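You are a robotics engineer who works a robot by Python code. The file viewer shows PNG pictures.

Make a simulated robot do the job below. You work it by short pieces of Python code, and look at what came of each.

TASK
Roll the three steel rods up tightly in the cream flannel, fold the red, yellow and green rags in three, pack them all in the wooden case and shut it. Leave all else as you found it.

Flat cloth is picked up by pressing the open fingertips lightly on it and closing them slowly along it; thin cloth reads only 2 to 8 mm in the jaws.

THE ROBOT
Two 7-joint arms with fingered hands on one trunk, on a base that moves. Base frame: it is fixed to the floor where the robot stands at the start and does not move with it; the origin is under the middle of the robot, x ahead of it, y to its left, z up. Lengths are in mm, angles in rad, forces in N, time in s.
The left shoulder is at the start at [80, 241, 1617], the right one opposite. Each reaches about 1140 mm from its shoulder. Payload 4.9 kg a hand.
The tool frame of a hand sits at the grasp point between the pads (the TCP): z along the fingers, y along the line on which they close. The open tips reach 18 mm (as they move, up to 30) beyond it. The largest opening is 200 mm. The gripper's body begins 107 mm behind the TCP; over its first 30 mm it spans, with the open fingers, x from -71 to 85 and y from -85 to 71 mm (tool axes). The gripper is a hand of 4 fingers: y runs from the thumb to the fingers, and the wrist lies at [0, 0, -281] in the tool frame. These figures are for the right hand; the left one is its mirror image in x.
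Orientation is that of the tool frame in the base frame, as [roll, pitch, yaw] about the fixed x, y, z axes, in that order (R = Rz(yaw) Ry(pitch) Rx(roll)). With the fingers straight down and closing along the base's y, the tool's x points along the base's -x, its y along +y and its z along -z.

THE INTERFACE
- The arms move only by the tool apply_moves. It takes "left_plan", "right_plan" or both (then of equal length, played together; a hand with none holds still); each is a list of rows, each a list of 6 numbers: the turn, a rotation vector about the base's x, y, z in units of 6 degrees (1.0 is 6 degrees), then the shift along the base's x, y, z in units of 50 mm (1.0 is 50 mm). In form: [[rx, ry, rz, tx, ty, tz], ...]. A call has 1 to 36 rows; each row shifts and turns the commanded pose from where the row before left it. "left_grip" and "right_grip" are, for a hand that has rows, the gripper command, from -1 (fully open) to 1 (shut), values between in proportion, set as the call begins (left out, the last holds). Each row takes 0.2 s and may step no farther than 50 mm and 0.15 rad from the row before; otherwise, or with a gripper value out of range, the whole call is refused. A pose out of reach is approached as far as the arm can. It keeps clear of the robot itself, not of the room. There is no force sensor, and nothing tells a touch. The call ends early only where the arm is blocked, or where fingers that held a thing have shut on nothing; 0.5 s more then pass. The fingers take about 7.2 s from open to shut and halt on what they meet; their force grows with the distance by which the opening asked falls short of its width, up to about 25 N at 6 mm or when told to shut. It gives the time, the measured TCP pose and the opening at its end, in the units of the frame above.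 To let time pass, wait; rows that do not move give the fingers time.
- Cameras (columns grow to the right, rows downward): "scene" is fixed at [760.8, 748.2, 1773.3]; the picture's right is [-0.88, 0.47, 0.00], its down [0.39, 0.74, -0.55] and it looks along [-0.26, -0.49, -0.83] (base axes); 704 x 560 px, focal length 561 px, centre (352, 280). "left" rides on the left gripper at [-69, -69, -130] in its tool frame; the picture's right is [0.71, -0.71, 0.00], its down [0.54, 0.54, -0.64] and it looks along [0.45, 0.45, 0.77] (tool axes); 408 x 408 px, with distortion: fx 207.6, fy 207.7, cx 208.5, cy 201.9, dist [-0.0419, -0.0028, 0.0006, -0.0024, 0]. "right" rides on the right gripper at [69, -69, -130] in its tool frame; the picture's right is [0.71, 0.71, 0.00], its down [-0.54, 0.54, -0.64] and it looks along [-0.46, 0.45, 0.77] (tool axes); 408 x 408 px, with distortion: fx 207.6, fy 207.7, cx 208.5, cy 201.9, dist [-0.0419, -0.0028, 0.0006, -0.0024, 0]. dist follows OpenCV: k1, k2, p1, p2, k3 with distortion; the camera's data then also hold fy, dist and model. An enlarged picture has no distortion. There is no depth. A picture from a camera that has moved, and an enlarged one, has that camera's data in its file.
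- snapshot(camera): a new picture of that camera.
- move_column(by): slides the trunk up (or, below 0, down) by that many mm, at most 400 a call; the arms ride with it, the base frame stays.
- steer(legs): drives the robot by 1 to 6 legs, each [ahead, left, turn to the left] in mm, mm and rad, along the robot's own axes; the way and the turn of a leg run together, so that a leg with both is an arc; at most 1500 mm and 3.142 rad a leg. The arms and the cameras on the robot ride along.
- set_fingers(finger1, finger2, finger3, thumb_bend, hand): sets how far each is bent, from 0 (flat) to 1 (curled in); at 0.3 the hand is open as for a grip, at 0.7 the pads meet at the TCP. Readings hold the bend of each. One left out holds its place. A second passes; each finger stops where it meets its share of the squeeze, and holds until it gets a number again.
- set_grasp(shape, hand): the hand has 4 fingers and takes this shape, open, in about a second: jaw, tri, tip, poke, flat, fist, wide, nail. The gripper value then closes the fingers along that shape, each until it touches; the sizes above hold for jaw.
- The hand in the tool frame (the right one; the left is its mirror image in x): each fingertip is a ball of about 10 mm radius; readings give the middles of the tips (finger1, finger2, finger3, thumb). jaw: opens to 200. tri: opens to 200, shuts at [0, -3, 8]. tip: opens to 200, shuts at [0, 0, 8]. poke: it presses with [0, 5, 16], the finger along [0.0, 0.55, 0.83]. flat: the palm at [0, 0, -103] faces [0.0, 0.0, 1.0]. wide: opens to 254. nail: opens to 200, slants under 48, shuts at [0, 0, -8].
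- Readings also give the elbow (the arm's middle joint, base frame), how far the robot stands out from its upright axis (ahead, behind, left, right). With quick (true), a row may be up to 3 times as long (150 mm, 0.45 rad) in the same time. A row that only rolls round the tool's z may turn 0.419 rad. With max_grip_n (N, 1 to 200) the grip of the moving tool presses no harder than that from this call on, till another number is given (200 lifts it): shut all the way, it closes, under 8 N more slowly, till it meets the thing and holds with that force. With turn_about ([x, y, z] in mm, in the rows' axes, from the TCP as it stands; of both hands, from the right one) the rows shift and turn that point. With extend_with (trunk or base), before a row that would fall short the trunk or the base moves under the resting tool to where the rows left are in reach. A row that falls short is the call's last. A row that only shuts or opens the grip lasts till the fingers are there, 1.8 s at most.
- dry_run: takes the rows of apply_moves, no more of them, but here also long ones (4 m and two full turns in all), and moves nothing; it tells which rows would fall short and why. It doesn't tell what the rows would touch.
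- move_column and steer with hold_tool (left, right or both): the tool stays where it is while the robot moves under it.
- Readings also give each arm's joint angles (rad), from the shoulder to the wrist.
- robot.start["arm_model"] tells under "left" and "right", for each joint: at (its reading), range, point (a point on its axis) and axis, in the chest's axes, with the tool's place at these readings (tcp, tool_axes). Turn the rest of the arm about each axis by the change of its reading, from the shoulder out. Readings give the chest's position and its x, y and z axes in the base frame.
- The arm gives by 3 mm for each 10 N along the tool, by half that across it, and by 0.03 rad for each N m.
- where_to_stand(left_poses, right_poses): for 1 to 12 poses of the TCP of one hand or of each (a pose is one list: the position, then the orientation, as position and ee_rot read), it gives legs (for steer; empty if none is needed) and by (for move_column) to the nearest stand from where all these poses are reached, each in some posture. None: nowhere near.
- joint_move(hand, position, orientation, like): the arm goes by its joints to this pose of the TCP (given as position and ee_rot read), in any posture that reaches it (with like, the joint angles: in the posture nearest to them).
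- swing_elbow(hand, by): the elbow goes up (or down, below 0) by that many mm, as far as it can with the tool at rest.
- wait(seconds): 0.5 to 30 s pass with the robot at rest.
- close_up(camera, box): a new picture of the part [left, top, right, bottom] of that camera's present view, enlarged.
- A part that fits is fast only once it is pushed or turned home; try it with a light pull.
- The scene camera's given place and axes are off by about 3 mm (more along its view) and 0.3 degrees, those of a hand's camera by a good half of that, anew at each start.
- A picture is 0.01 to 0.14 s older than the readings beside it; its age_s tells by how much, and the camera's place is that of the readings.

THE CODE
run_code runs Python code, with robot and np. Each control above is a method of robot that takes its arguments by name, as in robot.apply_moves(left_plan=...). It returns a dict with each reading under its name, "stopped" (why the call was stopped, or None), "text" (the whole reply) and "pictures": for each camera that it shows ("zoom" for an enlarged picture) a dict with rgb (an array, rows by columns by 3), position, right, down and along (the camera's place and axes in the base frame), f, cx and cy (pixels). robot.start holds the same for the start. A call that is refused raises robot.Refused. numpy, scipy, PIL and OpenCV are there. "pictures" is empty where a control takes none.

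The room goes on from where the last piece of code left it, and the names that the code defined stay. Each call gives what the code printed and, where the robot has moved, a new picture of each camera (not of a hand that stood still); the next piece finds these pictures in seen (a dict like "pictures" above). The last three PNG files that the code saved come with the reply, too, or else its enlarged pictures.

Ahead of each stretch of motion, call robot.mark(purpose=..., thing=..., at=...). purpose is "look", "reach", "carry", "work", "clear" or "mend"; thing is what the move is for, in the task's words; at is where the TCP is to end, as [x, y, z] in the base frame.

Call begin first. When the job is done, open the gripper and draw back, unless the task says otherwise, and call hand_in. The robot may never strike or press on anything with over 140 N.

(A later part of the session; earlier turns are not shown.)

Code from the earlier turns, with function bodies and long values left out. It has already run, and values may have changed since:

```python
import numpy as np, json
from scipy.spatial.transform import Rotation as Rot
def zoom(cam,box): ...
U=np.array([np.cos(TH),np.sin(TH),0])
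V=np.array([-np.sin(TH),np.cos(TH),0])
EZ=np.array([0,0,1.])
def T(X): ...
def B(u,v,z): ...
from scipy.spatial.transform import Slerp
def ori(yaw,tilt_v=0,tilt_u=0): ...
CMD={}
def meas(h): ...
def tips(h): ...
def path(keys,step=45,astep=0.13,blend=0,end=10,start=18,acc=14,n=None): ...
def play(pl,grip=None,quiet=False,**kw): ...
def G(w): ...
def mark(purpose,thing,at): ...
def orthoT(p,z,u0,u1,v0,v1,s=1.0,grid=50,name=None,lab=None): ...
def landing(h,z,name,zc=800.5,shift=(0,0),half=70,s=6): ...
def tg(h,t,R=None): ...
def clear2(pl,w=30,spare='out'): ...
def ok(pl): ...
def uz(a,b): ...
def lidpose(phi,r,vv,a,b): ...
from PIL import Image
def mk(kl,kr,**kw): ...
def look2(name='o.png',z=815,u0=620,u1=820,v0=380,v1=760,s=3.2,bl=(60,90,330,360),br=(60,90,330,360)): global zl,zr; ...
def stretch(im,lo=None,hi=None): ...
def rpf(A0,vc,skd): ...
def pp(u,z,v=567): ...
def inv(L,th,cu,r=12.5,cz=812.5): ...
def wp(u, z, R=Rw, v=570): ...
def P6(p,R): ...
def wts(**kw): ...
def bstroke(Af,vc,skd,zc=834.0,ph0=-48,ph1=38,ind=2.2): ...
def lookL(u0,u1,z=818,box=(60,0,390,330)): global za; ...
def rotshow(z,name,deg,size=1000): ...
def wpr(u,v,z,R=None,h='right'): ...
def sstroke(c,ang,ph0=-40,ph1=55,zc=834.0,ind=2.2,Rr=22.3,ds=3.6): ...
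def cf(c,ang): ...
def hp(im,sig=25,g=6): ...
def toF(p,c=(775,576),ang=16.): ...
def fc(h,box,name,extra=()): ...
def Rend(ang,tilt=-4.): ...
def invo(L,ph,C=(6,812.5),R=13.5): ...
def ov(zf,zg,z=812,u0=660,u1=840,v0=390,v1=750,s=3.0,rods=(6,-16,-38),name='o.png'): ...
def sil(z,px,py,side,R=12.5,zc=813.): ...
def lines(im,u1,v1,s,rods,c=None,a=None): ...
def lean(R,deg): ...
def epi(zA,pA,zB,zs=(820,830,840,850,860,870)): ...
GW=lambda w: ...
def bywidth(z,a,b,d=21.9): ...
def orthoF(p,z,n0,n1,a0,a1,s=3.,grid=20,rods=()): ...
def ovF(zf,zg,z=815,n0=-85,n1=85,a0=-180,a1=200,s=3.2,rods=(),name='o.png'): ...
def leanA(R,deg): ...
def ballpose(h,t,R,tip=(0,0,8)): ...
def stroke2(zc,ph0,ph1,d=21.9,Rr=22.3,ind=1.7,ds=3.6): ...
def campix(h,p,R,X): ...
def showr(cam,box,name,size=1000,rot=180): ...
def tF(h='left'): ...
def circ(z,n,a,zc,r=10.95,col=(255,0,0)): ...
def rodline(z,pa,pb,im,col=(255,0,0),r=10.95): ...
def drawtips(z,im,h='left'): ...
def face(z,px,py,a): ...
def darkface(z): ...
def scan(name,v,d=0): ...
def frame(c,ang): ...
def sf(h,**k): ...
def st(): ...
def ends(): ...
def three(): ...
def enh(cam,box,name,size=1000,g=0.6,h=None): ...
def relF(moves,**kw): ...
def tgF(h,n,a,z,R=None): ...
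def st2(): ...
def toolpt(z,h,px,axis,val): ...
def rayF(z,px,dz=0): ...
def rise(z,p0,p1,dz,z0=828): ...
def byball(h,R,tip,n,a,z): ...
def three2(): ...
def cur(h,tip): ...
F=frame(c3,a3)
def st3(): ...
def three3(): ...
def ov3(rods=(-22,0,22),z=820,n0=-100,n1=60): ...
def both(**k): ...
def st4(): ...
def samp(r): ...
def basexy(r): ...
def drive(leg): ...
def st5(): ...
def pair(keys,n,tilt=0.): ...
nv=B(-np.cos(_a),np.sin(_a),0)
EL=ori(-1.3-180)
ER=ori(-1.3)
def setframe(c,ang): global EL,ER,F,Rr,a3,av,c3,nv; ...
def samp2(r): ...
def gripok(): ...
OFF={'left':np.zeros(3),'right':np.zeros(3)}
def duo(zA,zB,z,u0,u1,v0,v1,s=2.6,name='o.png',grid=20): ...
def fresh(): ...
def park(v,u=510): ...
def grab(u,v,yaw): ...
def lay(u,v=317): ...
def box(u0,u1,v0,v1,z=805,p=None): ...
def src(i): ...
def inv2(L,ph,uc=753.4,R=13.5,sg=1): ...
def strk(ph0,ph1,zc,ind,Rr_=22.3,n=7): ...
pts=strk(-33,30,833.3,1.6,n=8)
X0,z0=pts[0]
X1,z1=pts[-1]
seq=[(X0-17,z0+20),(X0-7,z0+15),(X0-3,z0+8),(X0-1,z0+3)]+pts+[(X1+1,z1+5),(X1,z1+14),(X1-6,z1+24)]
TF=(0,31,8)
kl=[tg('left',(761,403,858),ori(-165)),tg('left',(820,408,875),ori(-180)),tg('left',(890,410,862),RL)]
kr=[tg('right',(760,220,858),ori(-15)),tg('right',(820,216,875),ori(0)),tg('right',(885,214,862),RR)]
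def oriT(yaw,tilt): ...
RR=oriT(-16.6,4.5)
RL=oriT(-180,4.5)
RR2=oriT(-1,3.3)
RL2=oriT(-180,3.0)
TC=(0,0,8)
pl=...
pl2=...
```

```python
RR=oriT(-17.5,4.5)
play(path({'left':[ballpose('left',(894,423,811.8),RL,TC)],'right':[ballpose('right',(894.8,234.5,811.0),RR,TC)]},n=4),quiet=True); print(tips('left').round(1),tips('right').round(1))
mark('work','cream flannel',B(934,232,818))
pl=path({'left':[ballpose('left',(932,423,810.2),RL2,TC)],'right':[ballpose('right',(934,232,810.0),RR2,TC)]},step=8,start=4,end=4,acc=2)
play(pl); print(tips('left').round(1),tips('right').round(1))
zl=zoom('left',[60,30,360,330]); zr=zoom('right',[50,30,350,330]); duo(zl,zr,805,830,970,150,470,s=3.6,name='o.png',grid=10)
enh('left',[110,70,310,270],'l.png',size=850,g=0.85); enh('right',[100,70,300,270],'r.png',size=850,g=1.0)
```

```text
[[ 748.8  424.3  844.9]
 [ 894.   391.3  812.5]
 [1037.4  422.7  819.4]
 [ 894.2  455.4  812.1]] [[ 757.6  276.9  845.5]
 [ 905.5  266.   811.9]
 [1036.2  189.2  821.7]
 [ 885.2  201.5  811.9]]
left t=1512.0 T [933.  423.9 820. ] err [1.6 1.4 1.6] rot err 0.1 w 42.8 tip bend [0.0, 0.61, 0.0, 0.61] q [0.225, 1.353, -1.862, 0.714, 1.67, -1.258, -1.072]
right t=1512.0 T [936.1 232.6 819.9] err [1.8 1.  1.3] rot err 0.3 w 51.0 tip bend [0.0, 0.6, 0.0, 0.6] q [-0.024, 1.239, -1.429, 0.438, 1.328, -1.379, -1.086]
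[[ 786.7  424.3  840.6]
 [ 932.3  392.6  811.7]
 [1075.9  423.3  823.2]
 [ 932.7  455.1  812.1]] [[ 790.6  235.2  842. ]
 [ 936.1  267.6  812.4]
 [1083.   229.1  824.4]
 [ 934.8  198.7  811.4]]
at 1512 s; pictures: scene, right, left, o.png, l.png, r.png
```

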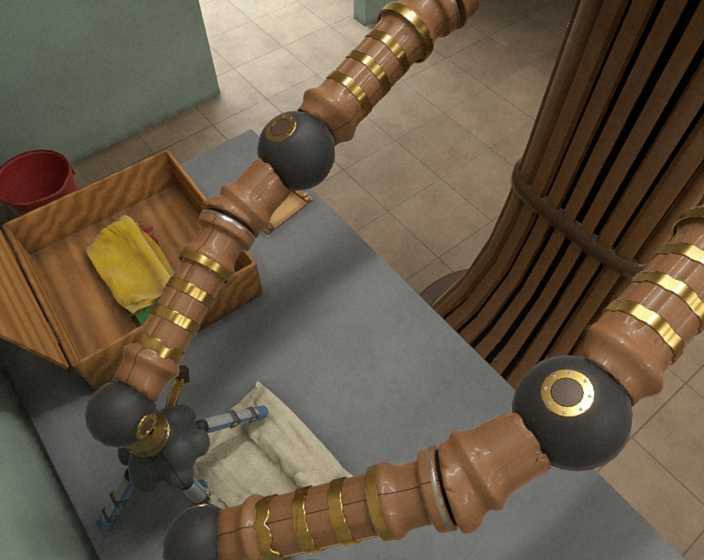

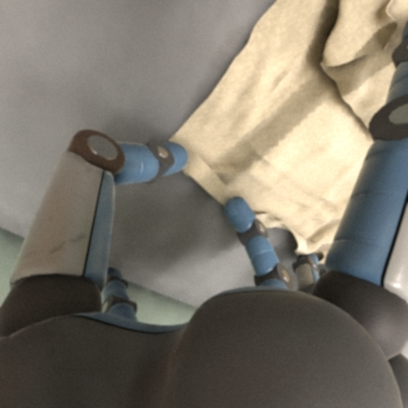

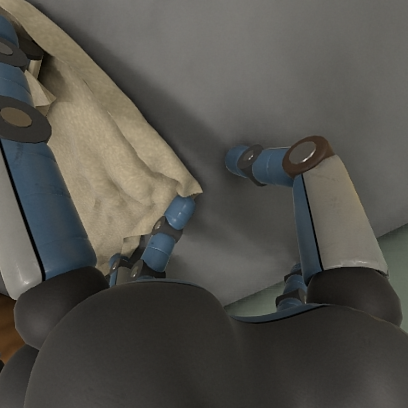

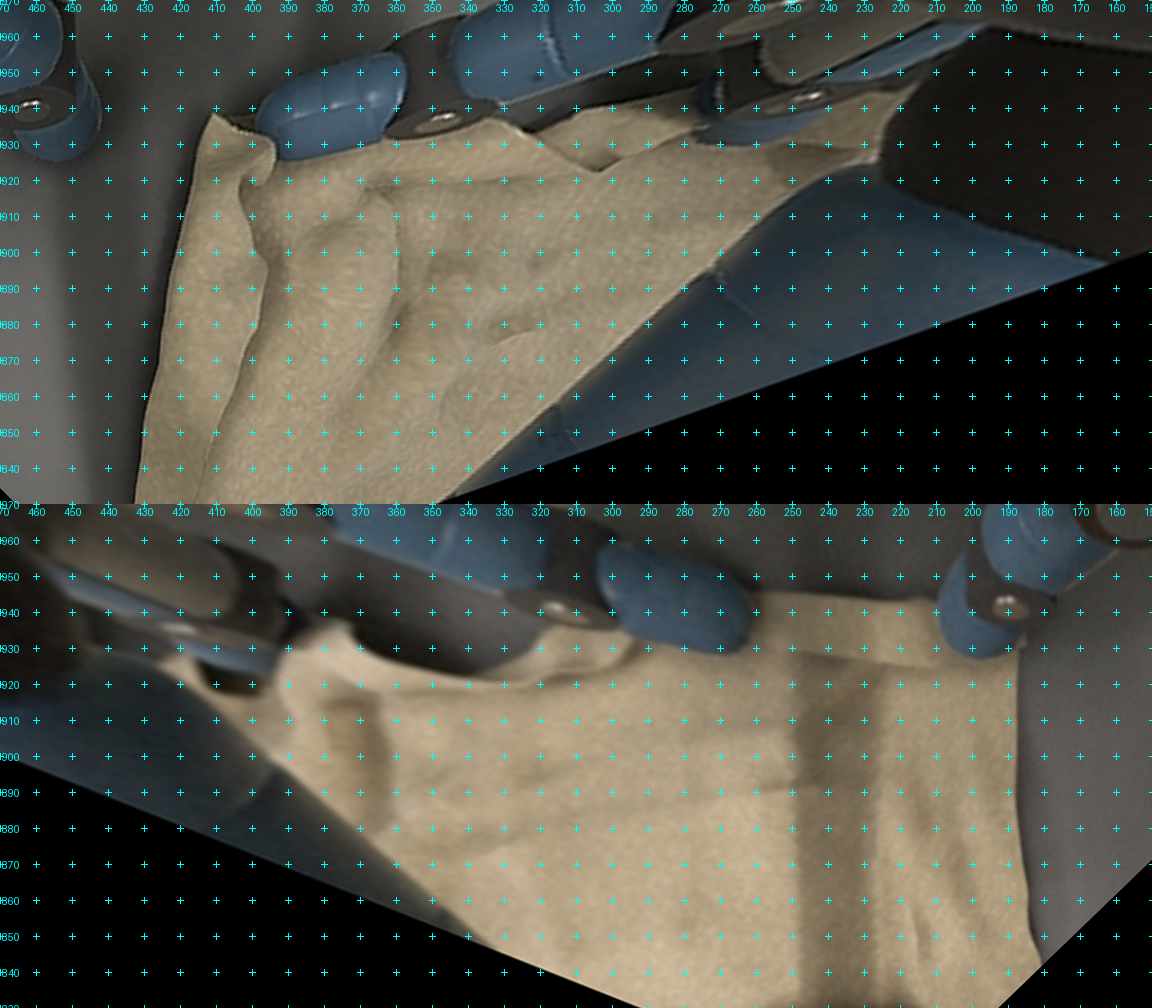

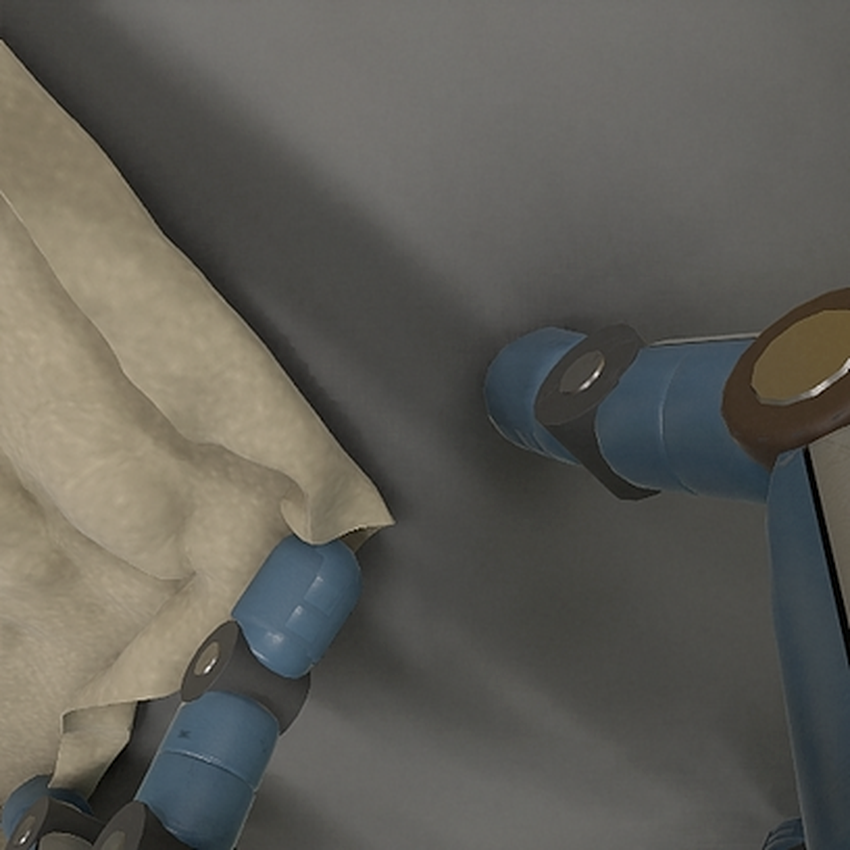

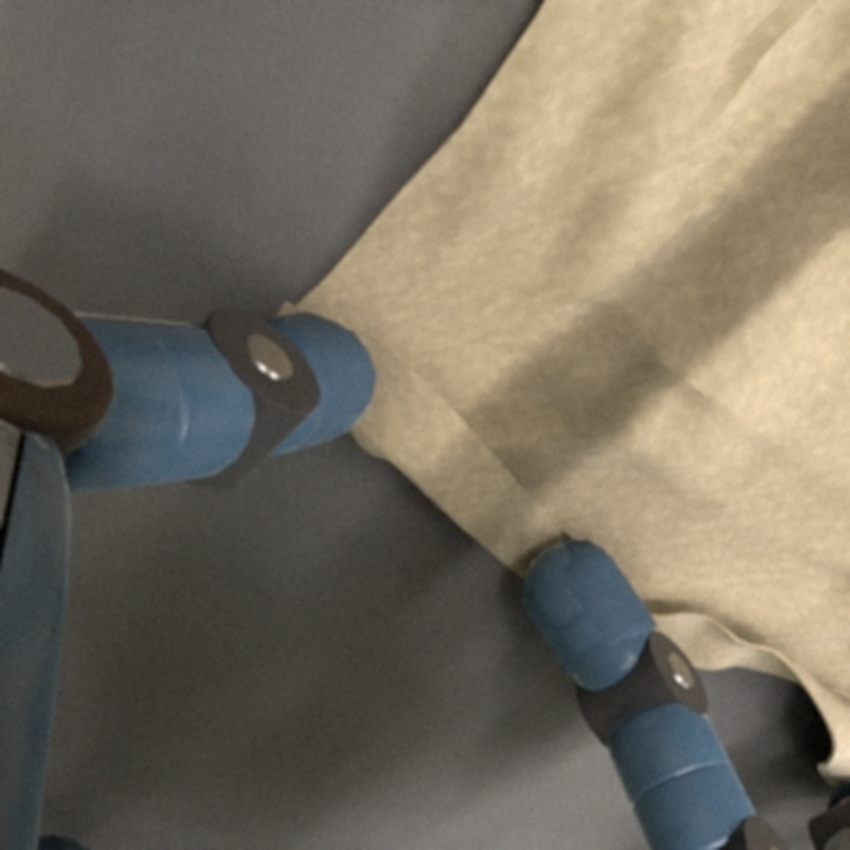

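```python
zs=zoom('scene',[190,350,400,560]); orthoT(zs,812.5,700,950,150,490,s=2.8,grid=20,name='s.png')
zl=zoom('left',[0,0,260,260]); zr=zoom('right',[160,0,408,248]); duo(zl,zr,812.5,720,900,150,470,s=3.2,name='o.png',grid=20)
```

```text
at 1512 s; pictures: s.png, o.png
```

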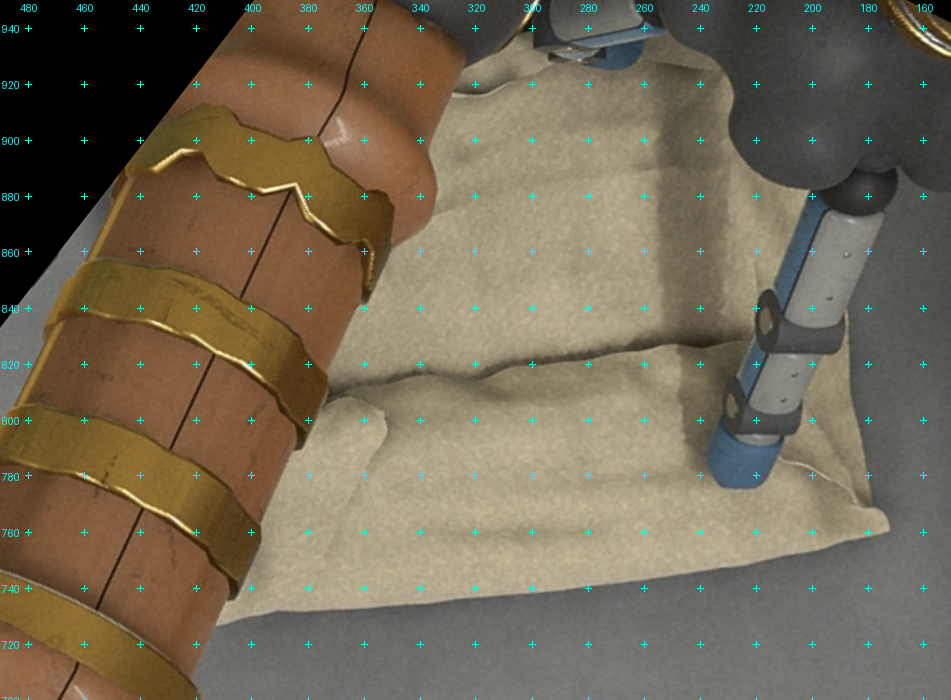

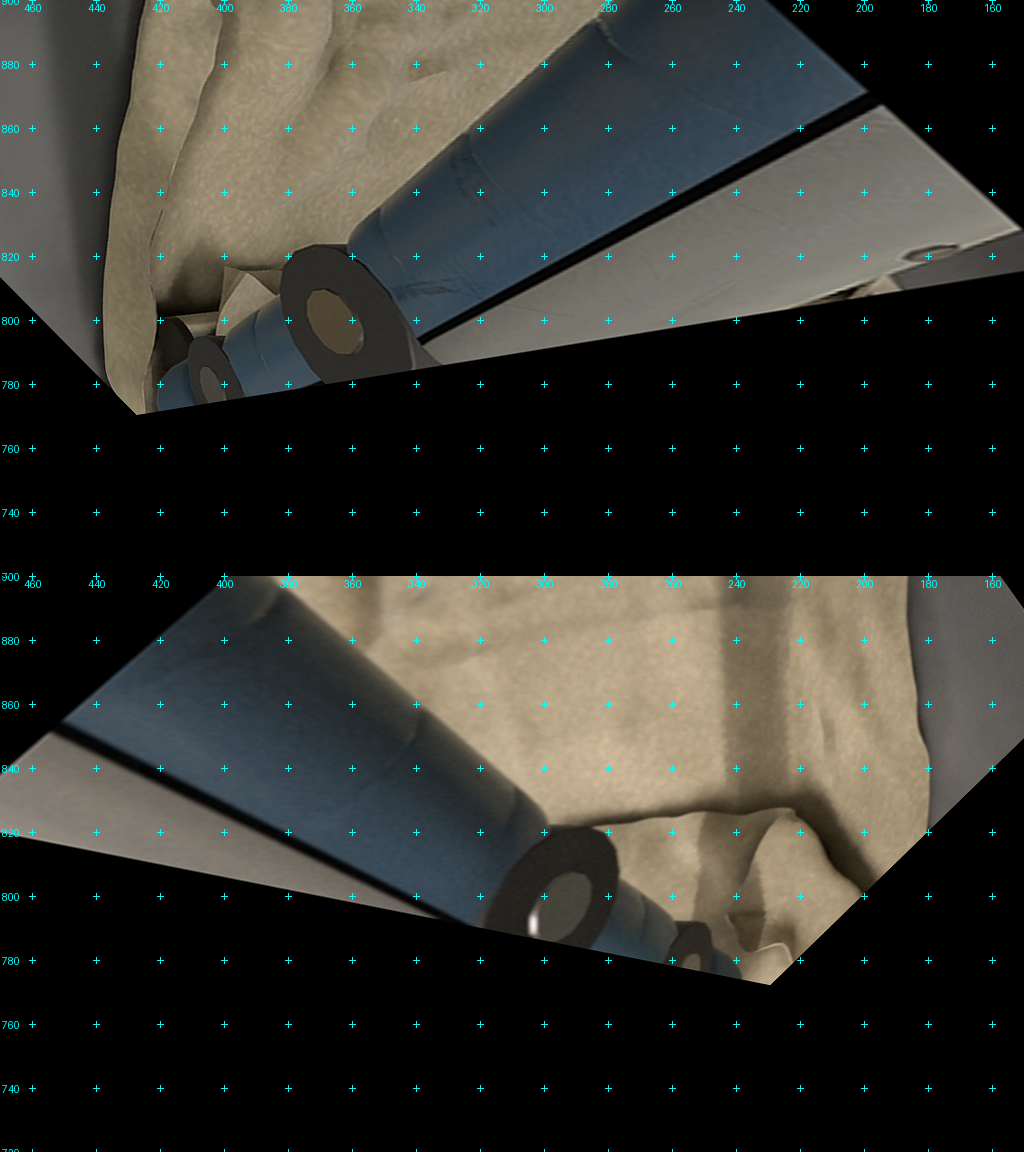

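```python
rl=[];rr=[]
wl=np.clip(44-5.6*(np.arange(11)+1),0,44); wr=np.clip(50-5.6*(np.arange(11)+1),0,50)
for i in range(11):
    yl=np.interp(i,[0,2,4.5,9.5],[-175,-170,-171,-197]); tl_=np.interp(i,[0,9],[3,1.3])
    R=oriT(yl,tl_); f2=(np.interp(i,[0,8],[931.5,930]),np.interp(i,[0,8],[392,394]),810.0)
    rl.append(ballpose('left',f2,R,(0,wl[i]/2+10,8)))
    yr=np.interp(i,[0,3,10],[0,2,23]); R=oriT(yr,np.interp(i,[0,10],[3.3,1.5])); f2=(np.interp(i,[0,9],[934,931]),np.interp(i,[-1,8],[267,256]),809.6)
    rr.append(ballpose('right',f2,R,(0,wr[i]/2+10,8)))
for z,o in ((4,0.5),(12,1.5),(22,3),(32,5),(40,7)):
    rl.append((rl[10][0]+EZ*z-U*o+V*o*0.3,rl[10][1])); rr.append((rr[10][0]+EZ*z-U*o-V*o*1.2,rr[10][1]))
pl={'left':rl,'right':rr}; print([clear2({h:pl[h][i:i+1] for h in pl},max(wl[min(i,10)],wr[min(i,10)]))[0] for i in range(16)])
mark('work','cream flannel',B(927,238,858))
if ok(pl):
    r=play(pl,grip={'left':1.0,'right':1.0},max_grip_n=14); print(r['left_fingertips'],r['right_fingertips']); print(tips('left').round(1),tips('right').round(1))
    enh('left',[60,60,320,320],'l.png',size=850,g=0.85); enh('right',[90,60,350,320],'r.png',size=850,g=1.0)
```

```text
[30, 30, 30, 29, 29, 26, 22, 18, 17, 18, 19, 19, 21, 23, 26, 29]
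left t=1515.7 T [926.6 405.8 859. ] err [1.5 0.8 0.8] rot err 0.1 w 0.0 tip bend [0.01, 0.7, 0.03, 0.7] q [0.283, 1.419, -1.866, 0.901, 1.639, -1.26, -1.237]
right t=1515.7 T [928.3 238.  858. ] err [ 0.4 -0.  -0.2] rot err 0.1 w 0.0 tip bend [0.26, 0.69, 0.22, 0.7] q [0.112, 1.269, -1.496, 0.745, 1.314, -1.422, -1.328]
[[-139.3, 0.0, -7.3], [-0.6, 8.7, 9.9], [138.1, 0.0, -6.2], [0.8, -7.7, 8.3]] [[116.0, -0.2, 5.5], [0.2, 9.6, 10.0], [-121.7, -0.1, 4.4], [-0.5, -9.2, 9.9]]
[[ 793.6  446.6  869.2]
 [ 923.3  397.7  849.1]
 [1058.7  365.4  862.3]
 [ 929.4  413.   850.7]] [[ 821.5  192.5  855.7]
 [ 924.1  246.7  848. ]
 [1040.2  285.4  850.2]
 [ 932.1  229.6  848.1]]
at 1516 s; pictures: scene, right, left, l.png, r.png
```

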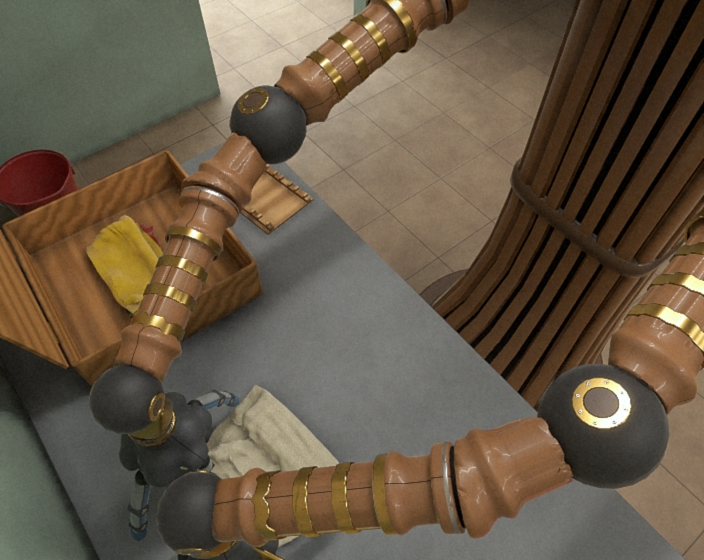

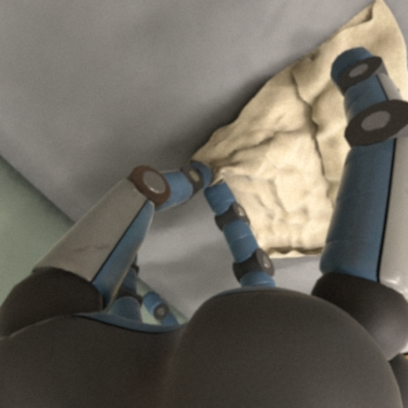

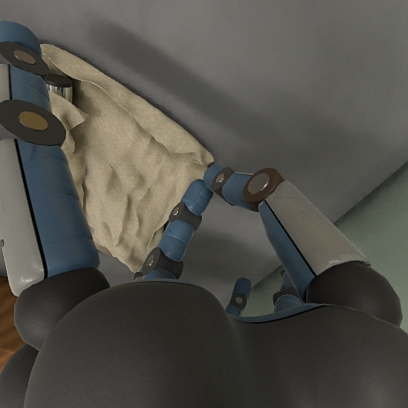

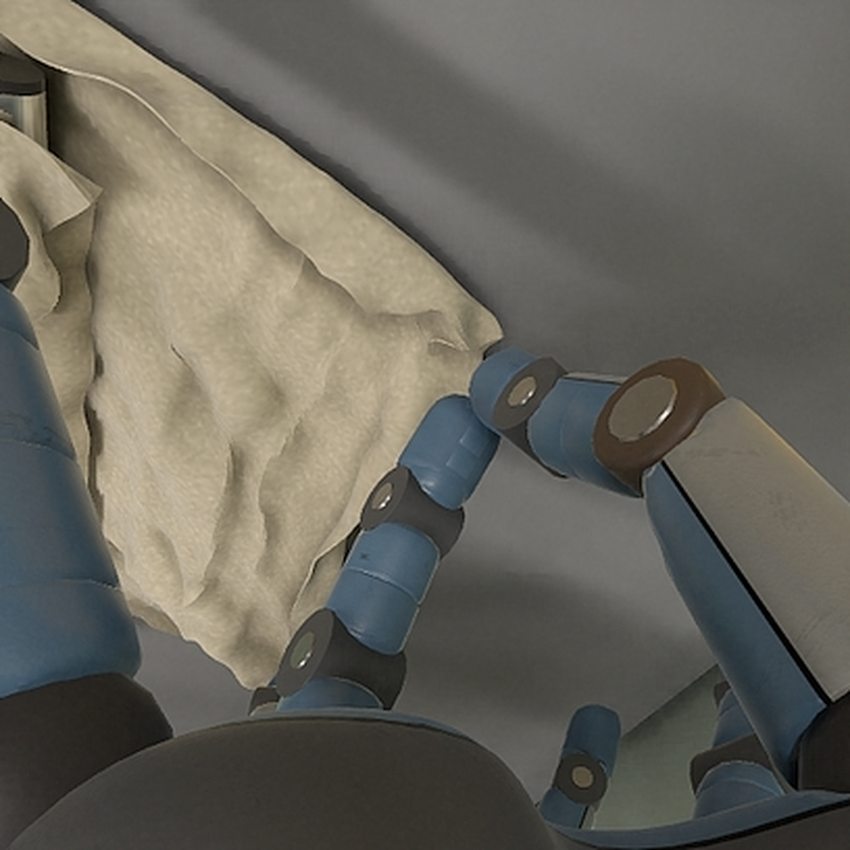

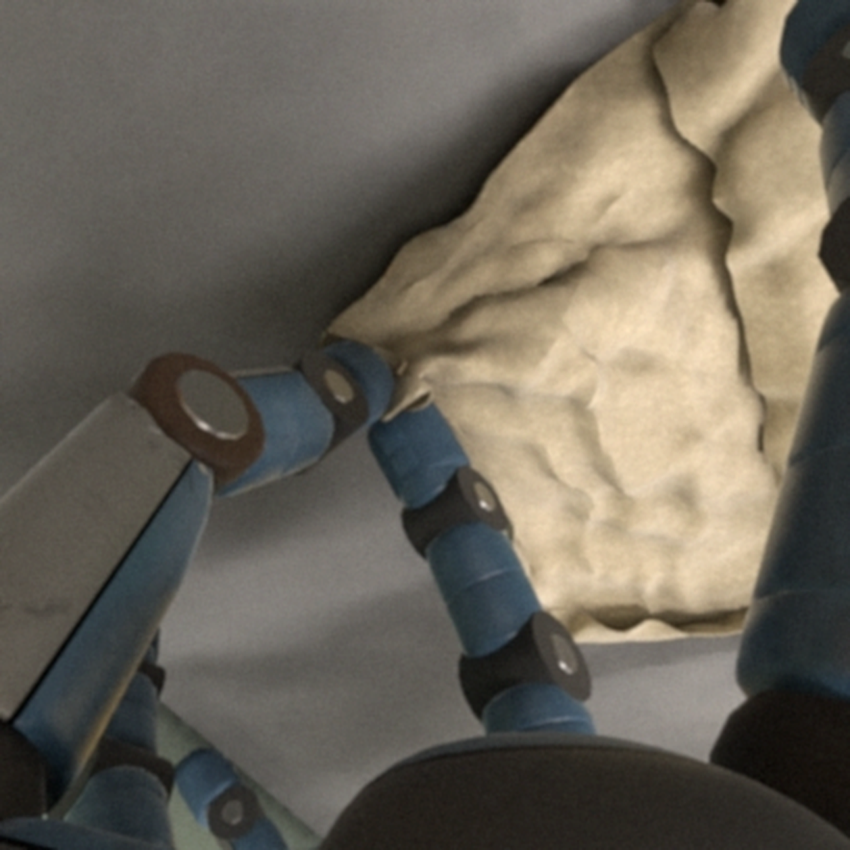

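```python
zl=zoom('left',[130,80,290,240]); im=orthoT(zl,806,860,960,340,460,s=8,grid=10); im.point(lambda x:min(255,int(x*1.4))).save('l.png')
Image.fromarray(zl['rgb']).resize((900,900),Image.LANCZOS).point(lambda x:min(255,int(x*1.4))).save('l0.png')
zr=zoom('right',[220,190,360,330]); Image.fromarray(zr['rgb']).resize((800,800),Image.LANCZOS).save('r.png')
```

```text
at 1516 s; pictures: l.png, l0.png, r.png
```

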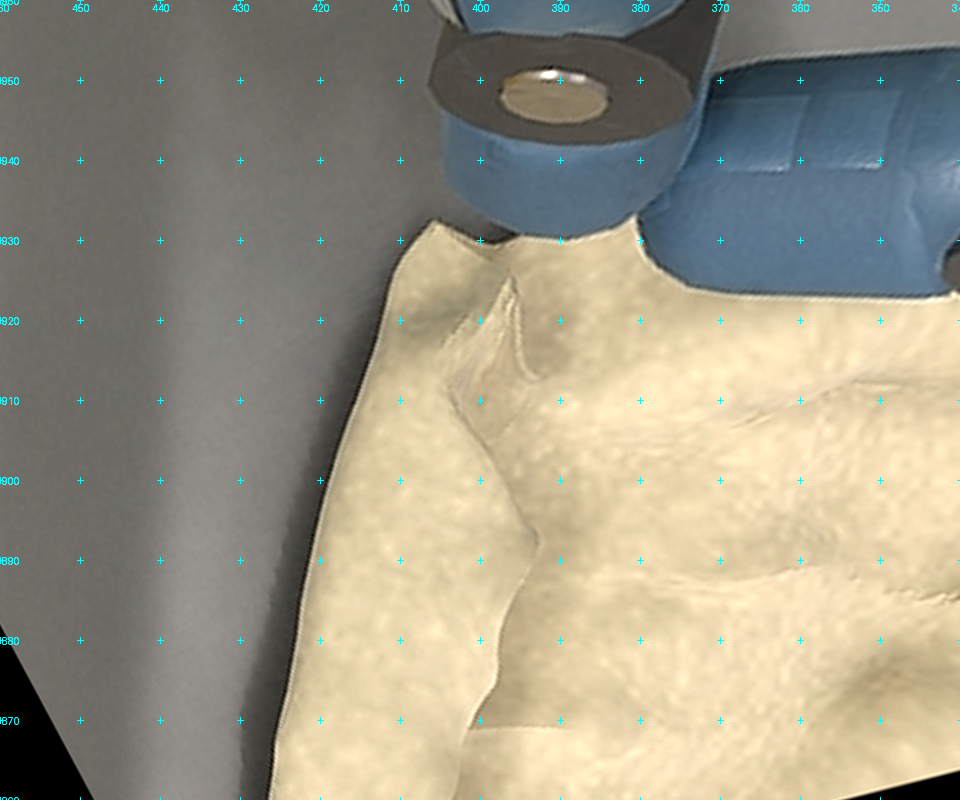

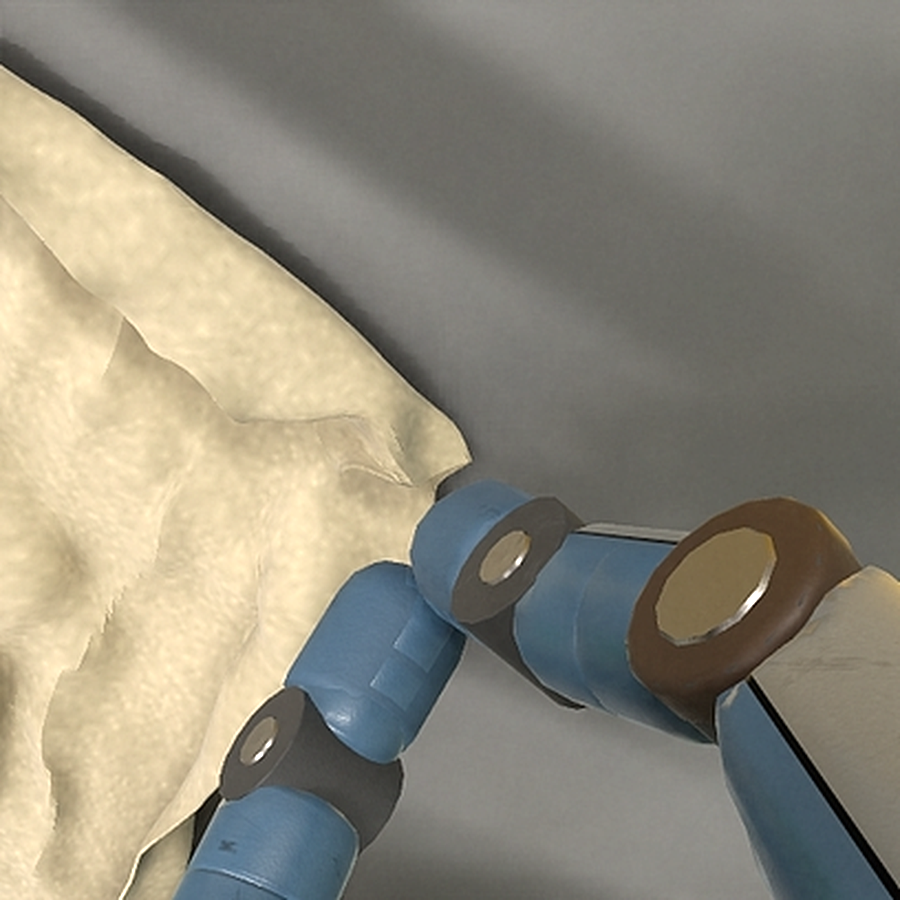

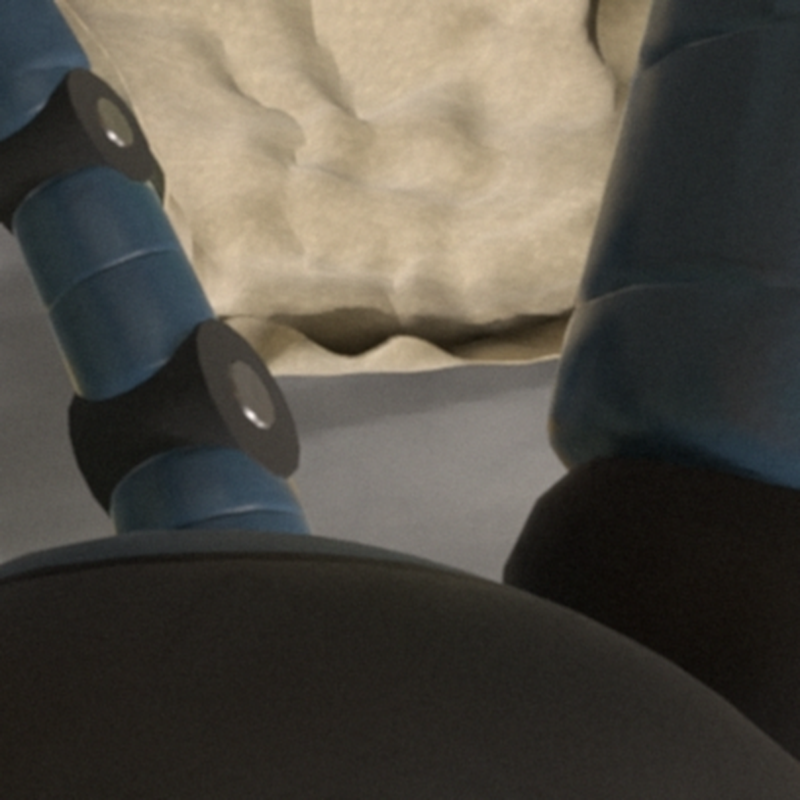

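```python
fresh()
pR=T(tips('right')[[1,3]].mean(0)@np.array([U,V,EZ])) if False else tips('right')[[1,3]].mean(0)
RRt=Rot.from_rotvec(U*np.radians(18))*ori(8); print(T(RRt.apply([0,0,-100])).round(0))
RL=oriT(-180,4.0)
pl=path({'left':[ballpose('left',(920,392,848),oriT(-188,3),TC),ballpose('left',(915,379,827),RL,TC)],'right':[ballpose('right',pR,Rot.from_rotvec(U*np.radians(11))*ori(14),(0,0,10)),ballpose('right',pR+np.array([-1,1,-1]),RRt,(0,0,10))]},n=9,start=8,end=6,acc=4,step=14,blend=4)
print([clear2({h:pl[h][i:i+1] for h in pl},min(46,5.6*i))[0] for i in range(9)])
mark('mend','cream flannel',B(915,379,818))
if ok(pl):
    play(pl,grip={'left':G(46)}); OFF['left']=meas('left')[0]-CMD['left'][0]; print(tips('left').round(1),tips('right').round(1))
    zl=zoom('left',[50,20,350,320]); landing('left',zl,'l.png',zc=805,half=70,s=6)
```

```text
[  0. -31.  95.]
[31, 33, 34, 30, 25, 21, 18, 15, 12]
left t=1518.7 T [915.4 378.7 834.9] err [1.4 0.5 0.7] rot err 0.1 w 46.0 tip bend [0.0, 0.61, 0.0, 0.61] q [0.211, 1.381, -1.868, 0.808, 1.677, -1.276, -0.967]
right t=1518.7 T [927.3 235.6 855.9] err [ 0.6 -0.5 -0.8] rot err 0.2 w 0.0 tip bend [0.26, 0.69, 0.26, 0.7] q [0.298, 1.175, -1.388, 0.902, 1.417, -1.29, -1.176]
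[[ 770.9  378.1  858.3]
 [ 914.6  346.8  826.6]
 [1061.7  379.3  837.5]
 [ 915.4  412.1  826.7]] [[ 813.8  222.   845.7]
 [ 925.7  247.8  849.4]
 [1041.1  252.7  855.1]
 [ 929.1  230.2  843.7]]
at 1519 s; pictures: scene, right, left, l.png
```

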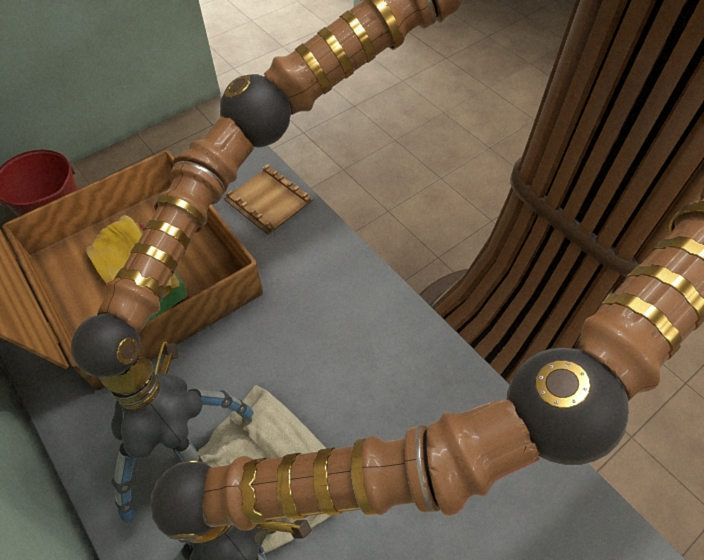

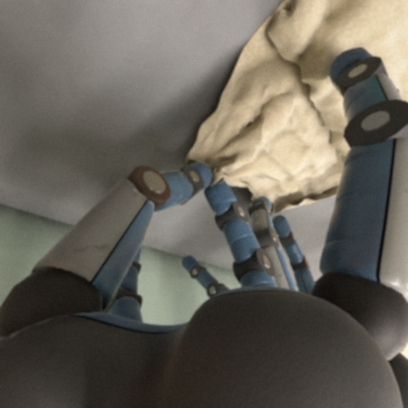

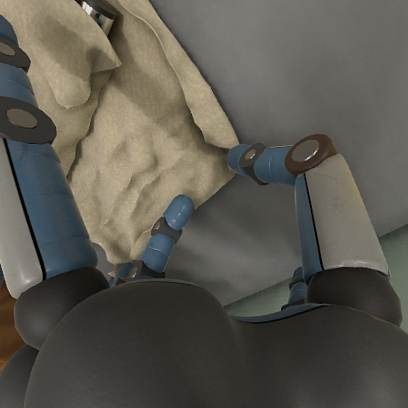

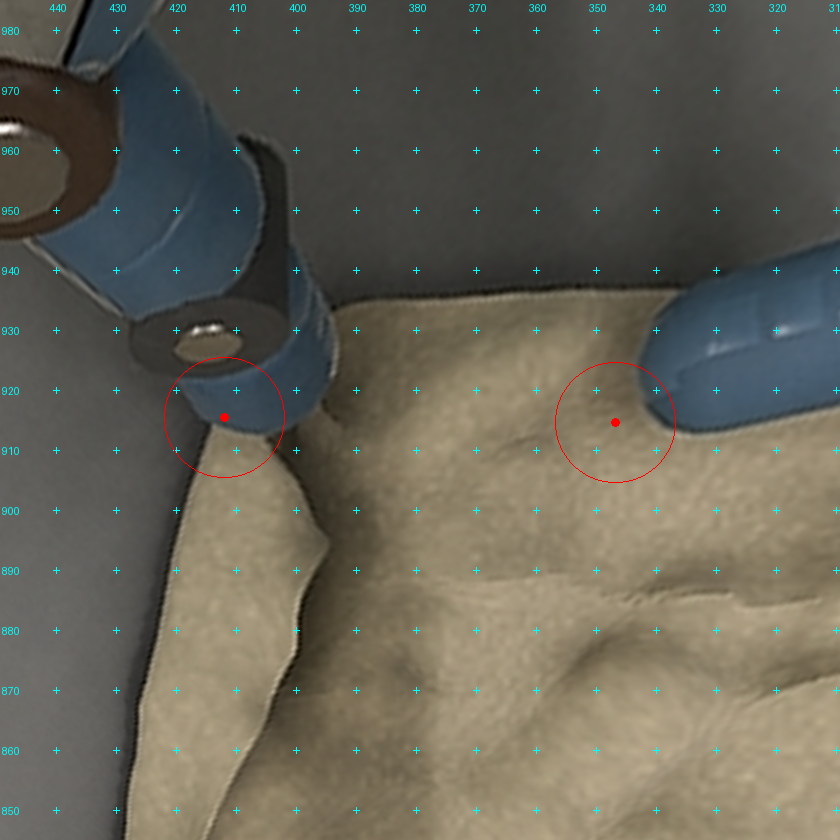

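```python
pl=path({'left':[ballpose('left',(919,376,809.8),RL,TC)]},n=4); print(clear2(pl,46))
play(pl,quiet=True); print(tips('left').round(1))
wl=np.clip(46-5.6*(np.arange(8)+1),13,46)
rl=[ballpose('left',(919,np.interp(i,[-1,6],[343,348]),809.6),RL,(0,wl[i]/2+10,8)) for i in range(8)]
print([clear2({'left':rl[i:i+1]},wl[i])[0] for i in range(8)])
play({'left':rl},grip={'left':G(13)},max_grip_n=14); print(tips('left').round(1))
enh('left',[110,100,290,280],'l.png',size=850,g=0.8)
```

```text
[12, 12, 12, 12]
[[ 775.   375.9  843.3]
 [ 918.8  344.8  811.5]
 [1065.8  377.4  822.5]
 [ 919.   408.7  812.9]]
[12, 12, 12, 12, 12, 12, 12, 12]
left t=1522.0 T [919.9 364.6 820.6] err [1.7 0.5 3.8] rot err 0.3 w 17.4 tip bend [0.16, 0.72, 0.22, 0.67] q [0.147, 1.346, -1.843, 0.698, 1.674, -1.281, -1.011]
[[ 790.1  365.1  831. ]
 [ 919.4  356.9  818.6]
 [1041.3  365.5  808.7]
 [ 920.4  375.5  815.9]]
at 1522 s; pictures: scene, left, l.png
```

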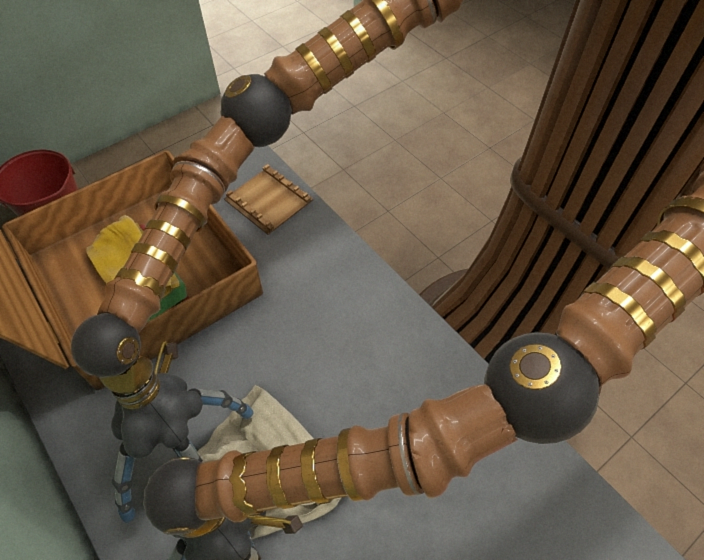

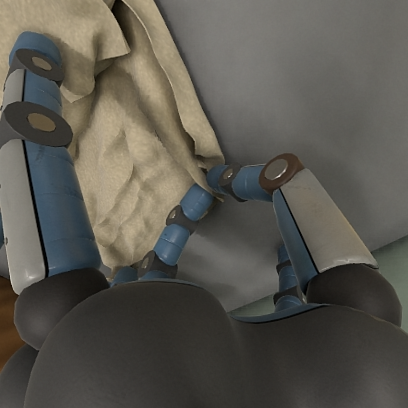

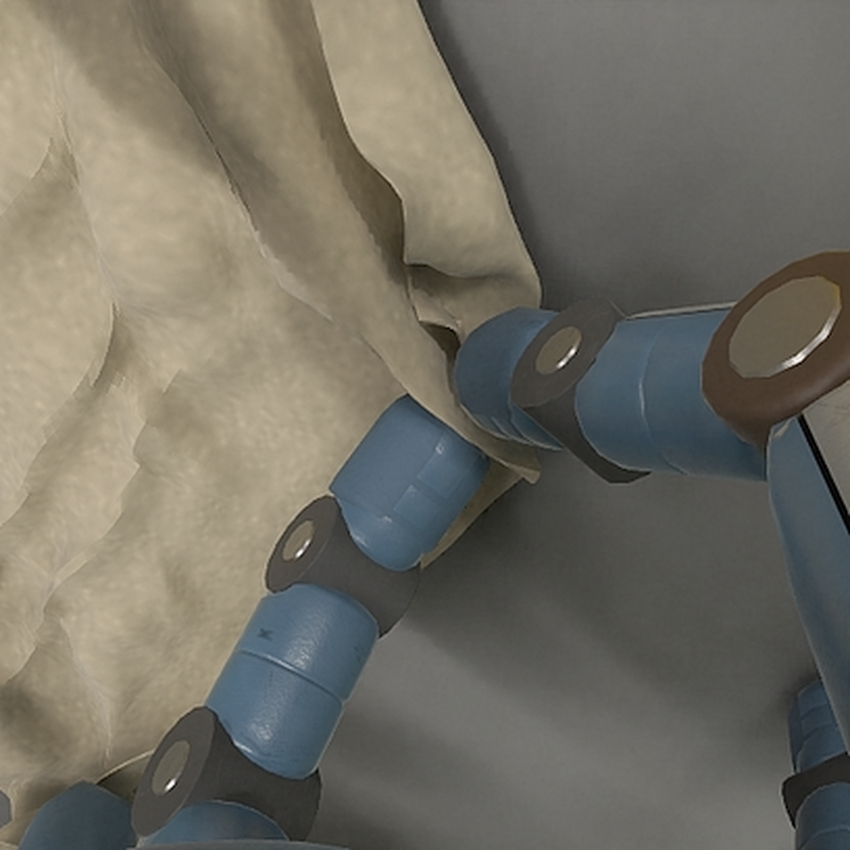

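```python
mark('work','cream flannel',B(915,366,858))
p,R=CMD['left']; rl=[]
for z,o,f in ((3,0,0),(6,0,.1),(12,1,.3),(22,2,.55),(33,4,.8),(41,6,1)):
    rl.append((p+EZ*z-U*o,Slerp([0,1],Rot.concatenate([R,Rot.from_rotvec(U*np.radians(-6))*ori(-180)]))(f)))
r=play({'left':rl},grip={'left':1.0},max_grip_n=14); print(r['left_fingertips'],r['right_fingertips']); print(tips('left').round(1),tips('right').round(1))
enh('left',[20,0,340,320],'l.png',size=850,g=0.8)
zs=zoom('scene',[190,350,400,560]); orthoT(zs,812.5,700,950,150,490,s=2.8,grid=20,name='s.png')
```

```text
left t=1524.0 T [913.  364.3 858.5] err [0.9 0.3 0.7] rot err 0.3 w 13.9 tip bend [0.26, 0.72, 0.26, 0.67] q [0.319, 1.407, -1.843, 1.004, 1.658, -1.182, -0.895]
[[-115.4, -0.4, 6.3], [0.8, 7.9, 3.1], [115.7, 0.2, 6.2], [0.1, -10.3, 5.4]] [[114.6, 0.0, 5.4], [0.2, 9.6, 10.0], [-114.9, -0.3, 6.1], [-0.5, -9.2, 9.9]]
[[ 797.6  364.5  852. ]
 [ 913.8  356.1  856.3]
 [1028.7  363.   852.6]
 [ 913.2  374.   852. ]] [[ 813.9  222.1  845.6]
 [ 925.8  247.9  849.3]
 [1041.2  252.7  855. ]
 [ 929.2  230.2  843.6]]
at 1524 s; pictures: scene, left, l.png, s.png
```

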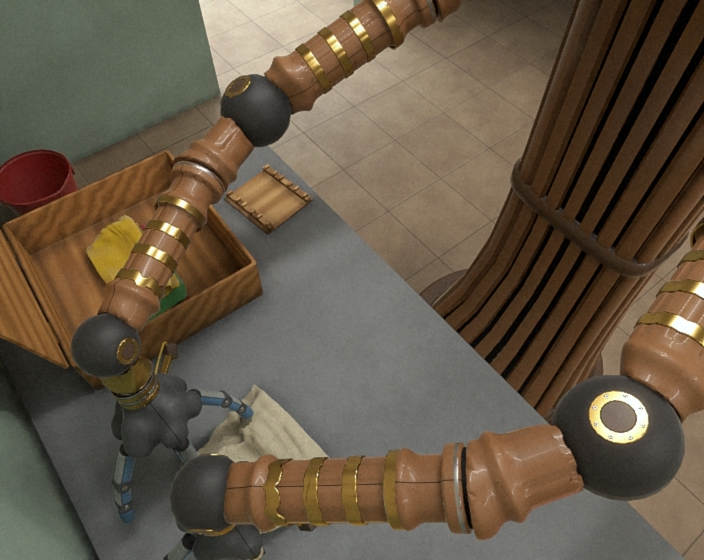

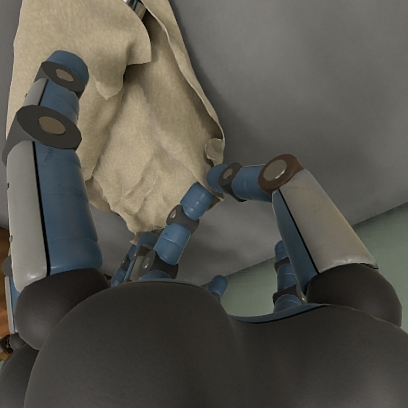

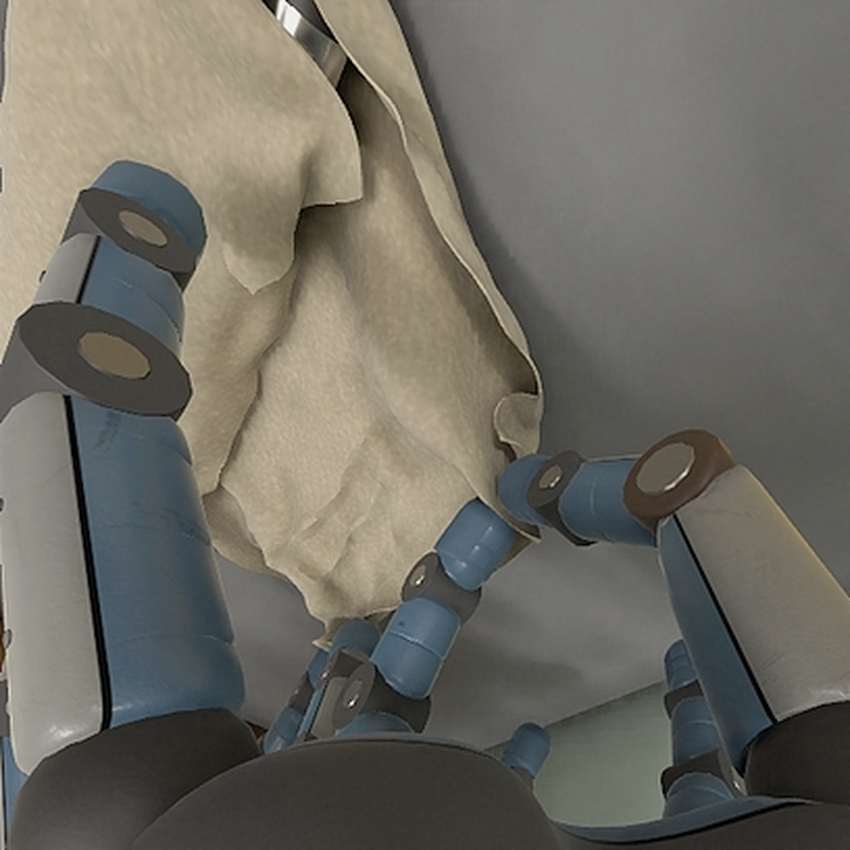

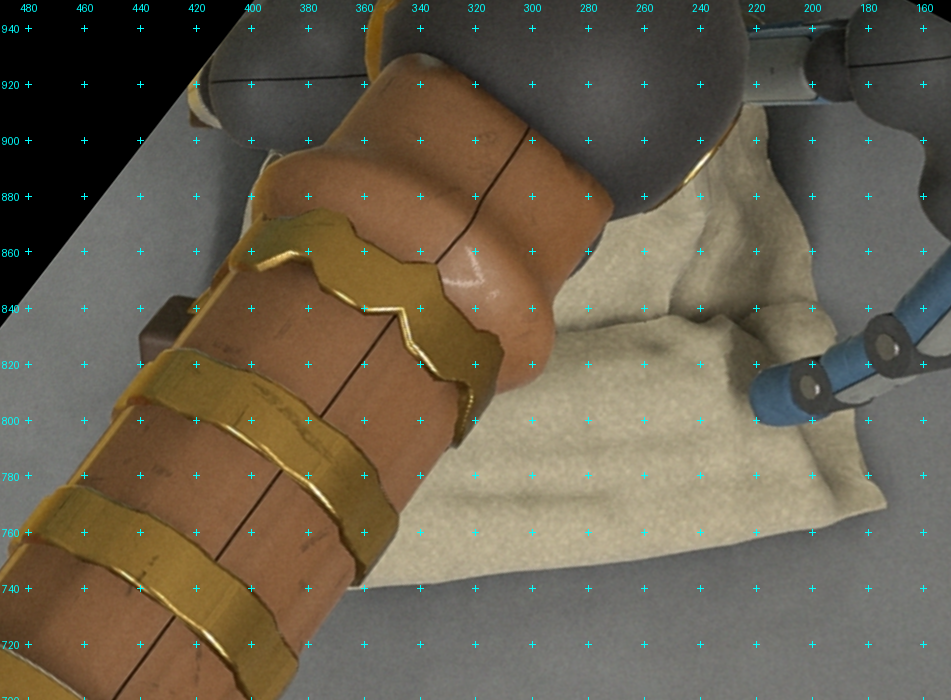

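```python
setframe((780,316),-6.8); fresh()
def inv3(L,ph,nc=-22,R=15.5):
    p=np.radians(ph); f=L-R*p
    return nc-(R*np.sin(p)+f*np.cos(p)), 812.5-R*np.cos(p)+f*np.sin(p)
def leanO(h,deg,dy=0): # top outward
    R=(EL if h=='left' else ER); ax=-nv*(-1 if h=='left' else 1)
    return Rot.from_rotvec(ax*np.radians(deg))*Rot.from_rotvec(EZ*np.radians(dy))*R
print(T(leanO('left',12).apply([0,0,-100])).round(0),T(leanO('right',12).apply([0,0,-100])).round(0))
TL_=(0,-1,4.3); TR_=(0,0,10)
kl=[];kr=[]
for ph,sh,tl_,tr_ in ((38,6,7,17),(58,15,9,15),(80,23,11,13),(102,28,12,12),(124,29,12,12),(146,29,12,12),(163,29,12,12)):
    n,z=inv3(128,ph); kl.append(ballpose('left',F(n,34+sh,z),leanO('left',tl_),TL_))
    n,z=inv3(127,ph); kr.append(ballpose('right',F(n,-93+sh,z),leanO('right',tr_),TR_))
pl=path({'left':kl,'right':kr},blend=5,step=24,start=8,end=6,acc=6)
print(len(pl['left']),clear2(pl,4,'in'))
mark('work','cream flannel',F(52,-64,826))
if ok(pl):
    r=play(pl); print(r['left_fingertips'],r['right_fingertips'])
    zl=zoom('left',[40,60,340,360]); zr=zoom('right',[70,60,370,360]); duo(zl,zr,815,680,860,150,480,s=3,name='o.png')
    enh('left',[40,70,340,370],'l.png',size=850,g=0.85); enh('right',[70,70,370,370],'r.png',size=850,g=1.0)
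```

```text
[-2. 21. 98.] [  2. -21.  98.]
14 [23, 23, 24, 23, 23, 22, 22, 22, 22, 22, 22, 22, 22, 22]
left t=1527.4 T [719.2 372.4 856.4] err [0.9 0.6 0.8] rot err 0.2 w 13.9 tip bend [0.26, 0.72, 0.26, 0.67] q [0.681, 1.461, -1.976, 1.785, 1.431, -1.0, -0.318]
right t=1527.4 T [733.8 244.5 861.9] err [-1.  -0.  -0.4] rot err 0.2 w 0.0 tip bend [0.26, 0.69, 0.26, 0.7] q [0.606, 1.096, -1.595, 1.667, 1.213, -1.422, -0.635]
[[-115.4, -0.4, 6.3], [0.8, 7.9, 3.1], [115.7, 0.2, 6.2], [0.1, -10.3, 5.4]] [[114.6, 0.0, 5.4], [0.2, 9.6, 10.0], [-114.9, -0.3, 6.1], [-0.5, -9.2, 9.9]]
at 1527 s; pictures: scene, right, left, o.png, l.png, r.png
```

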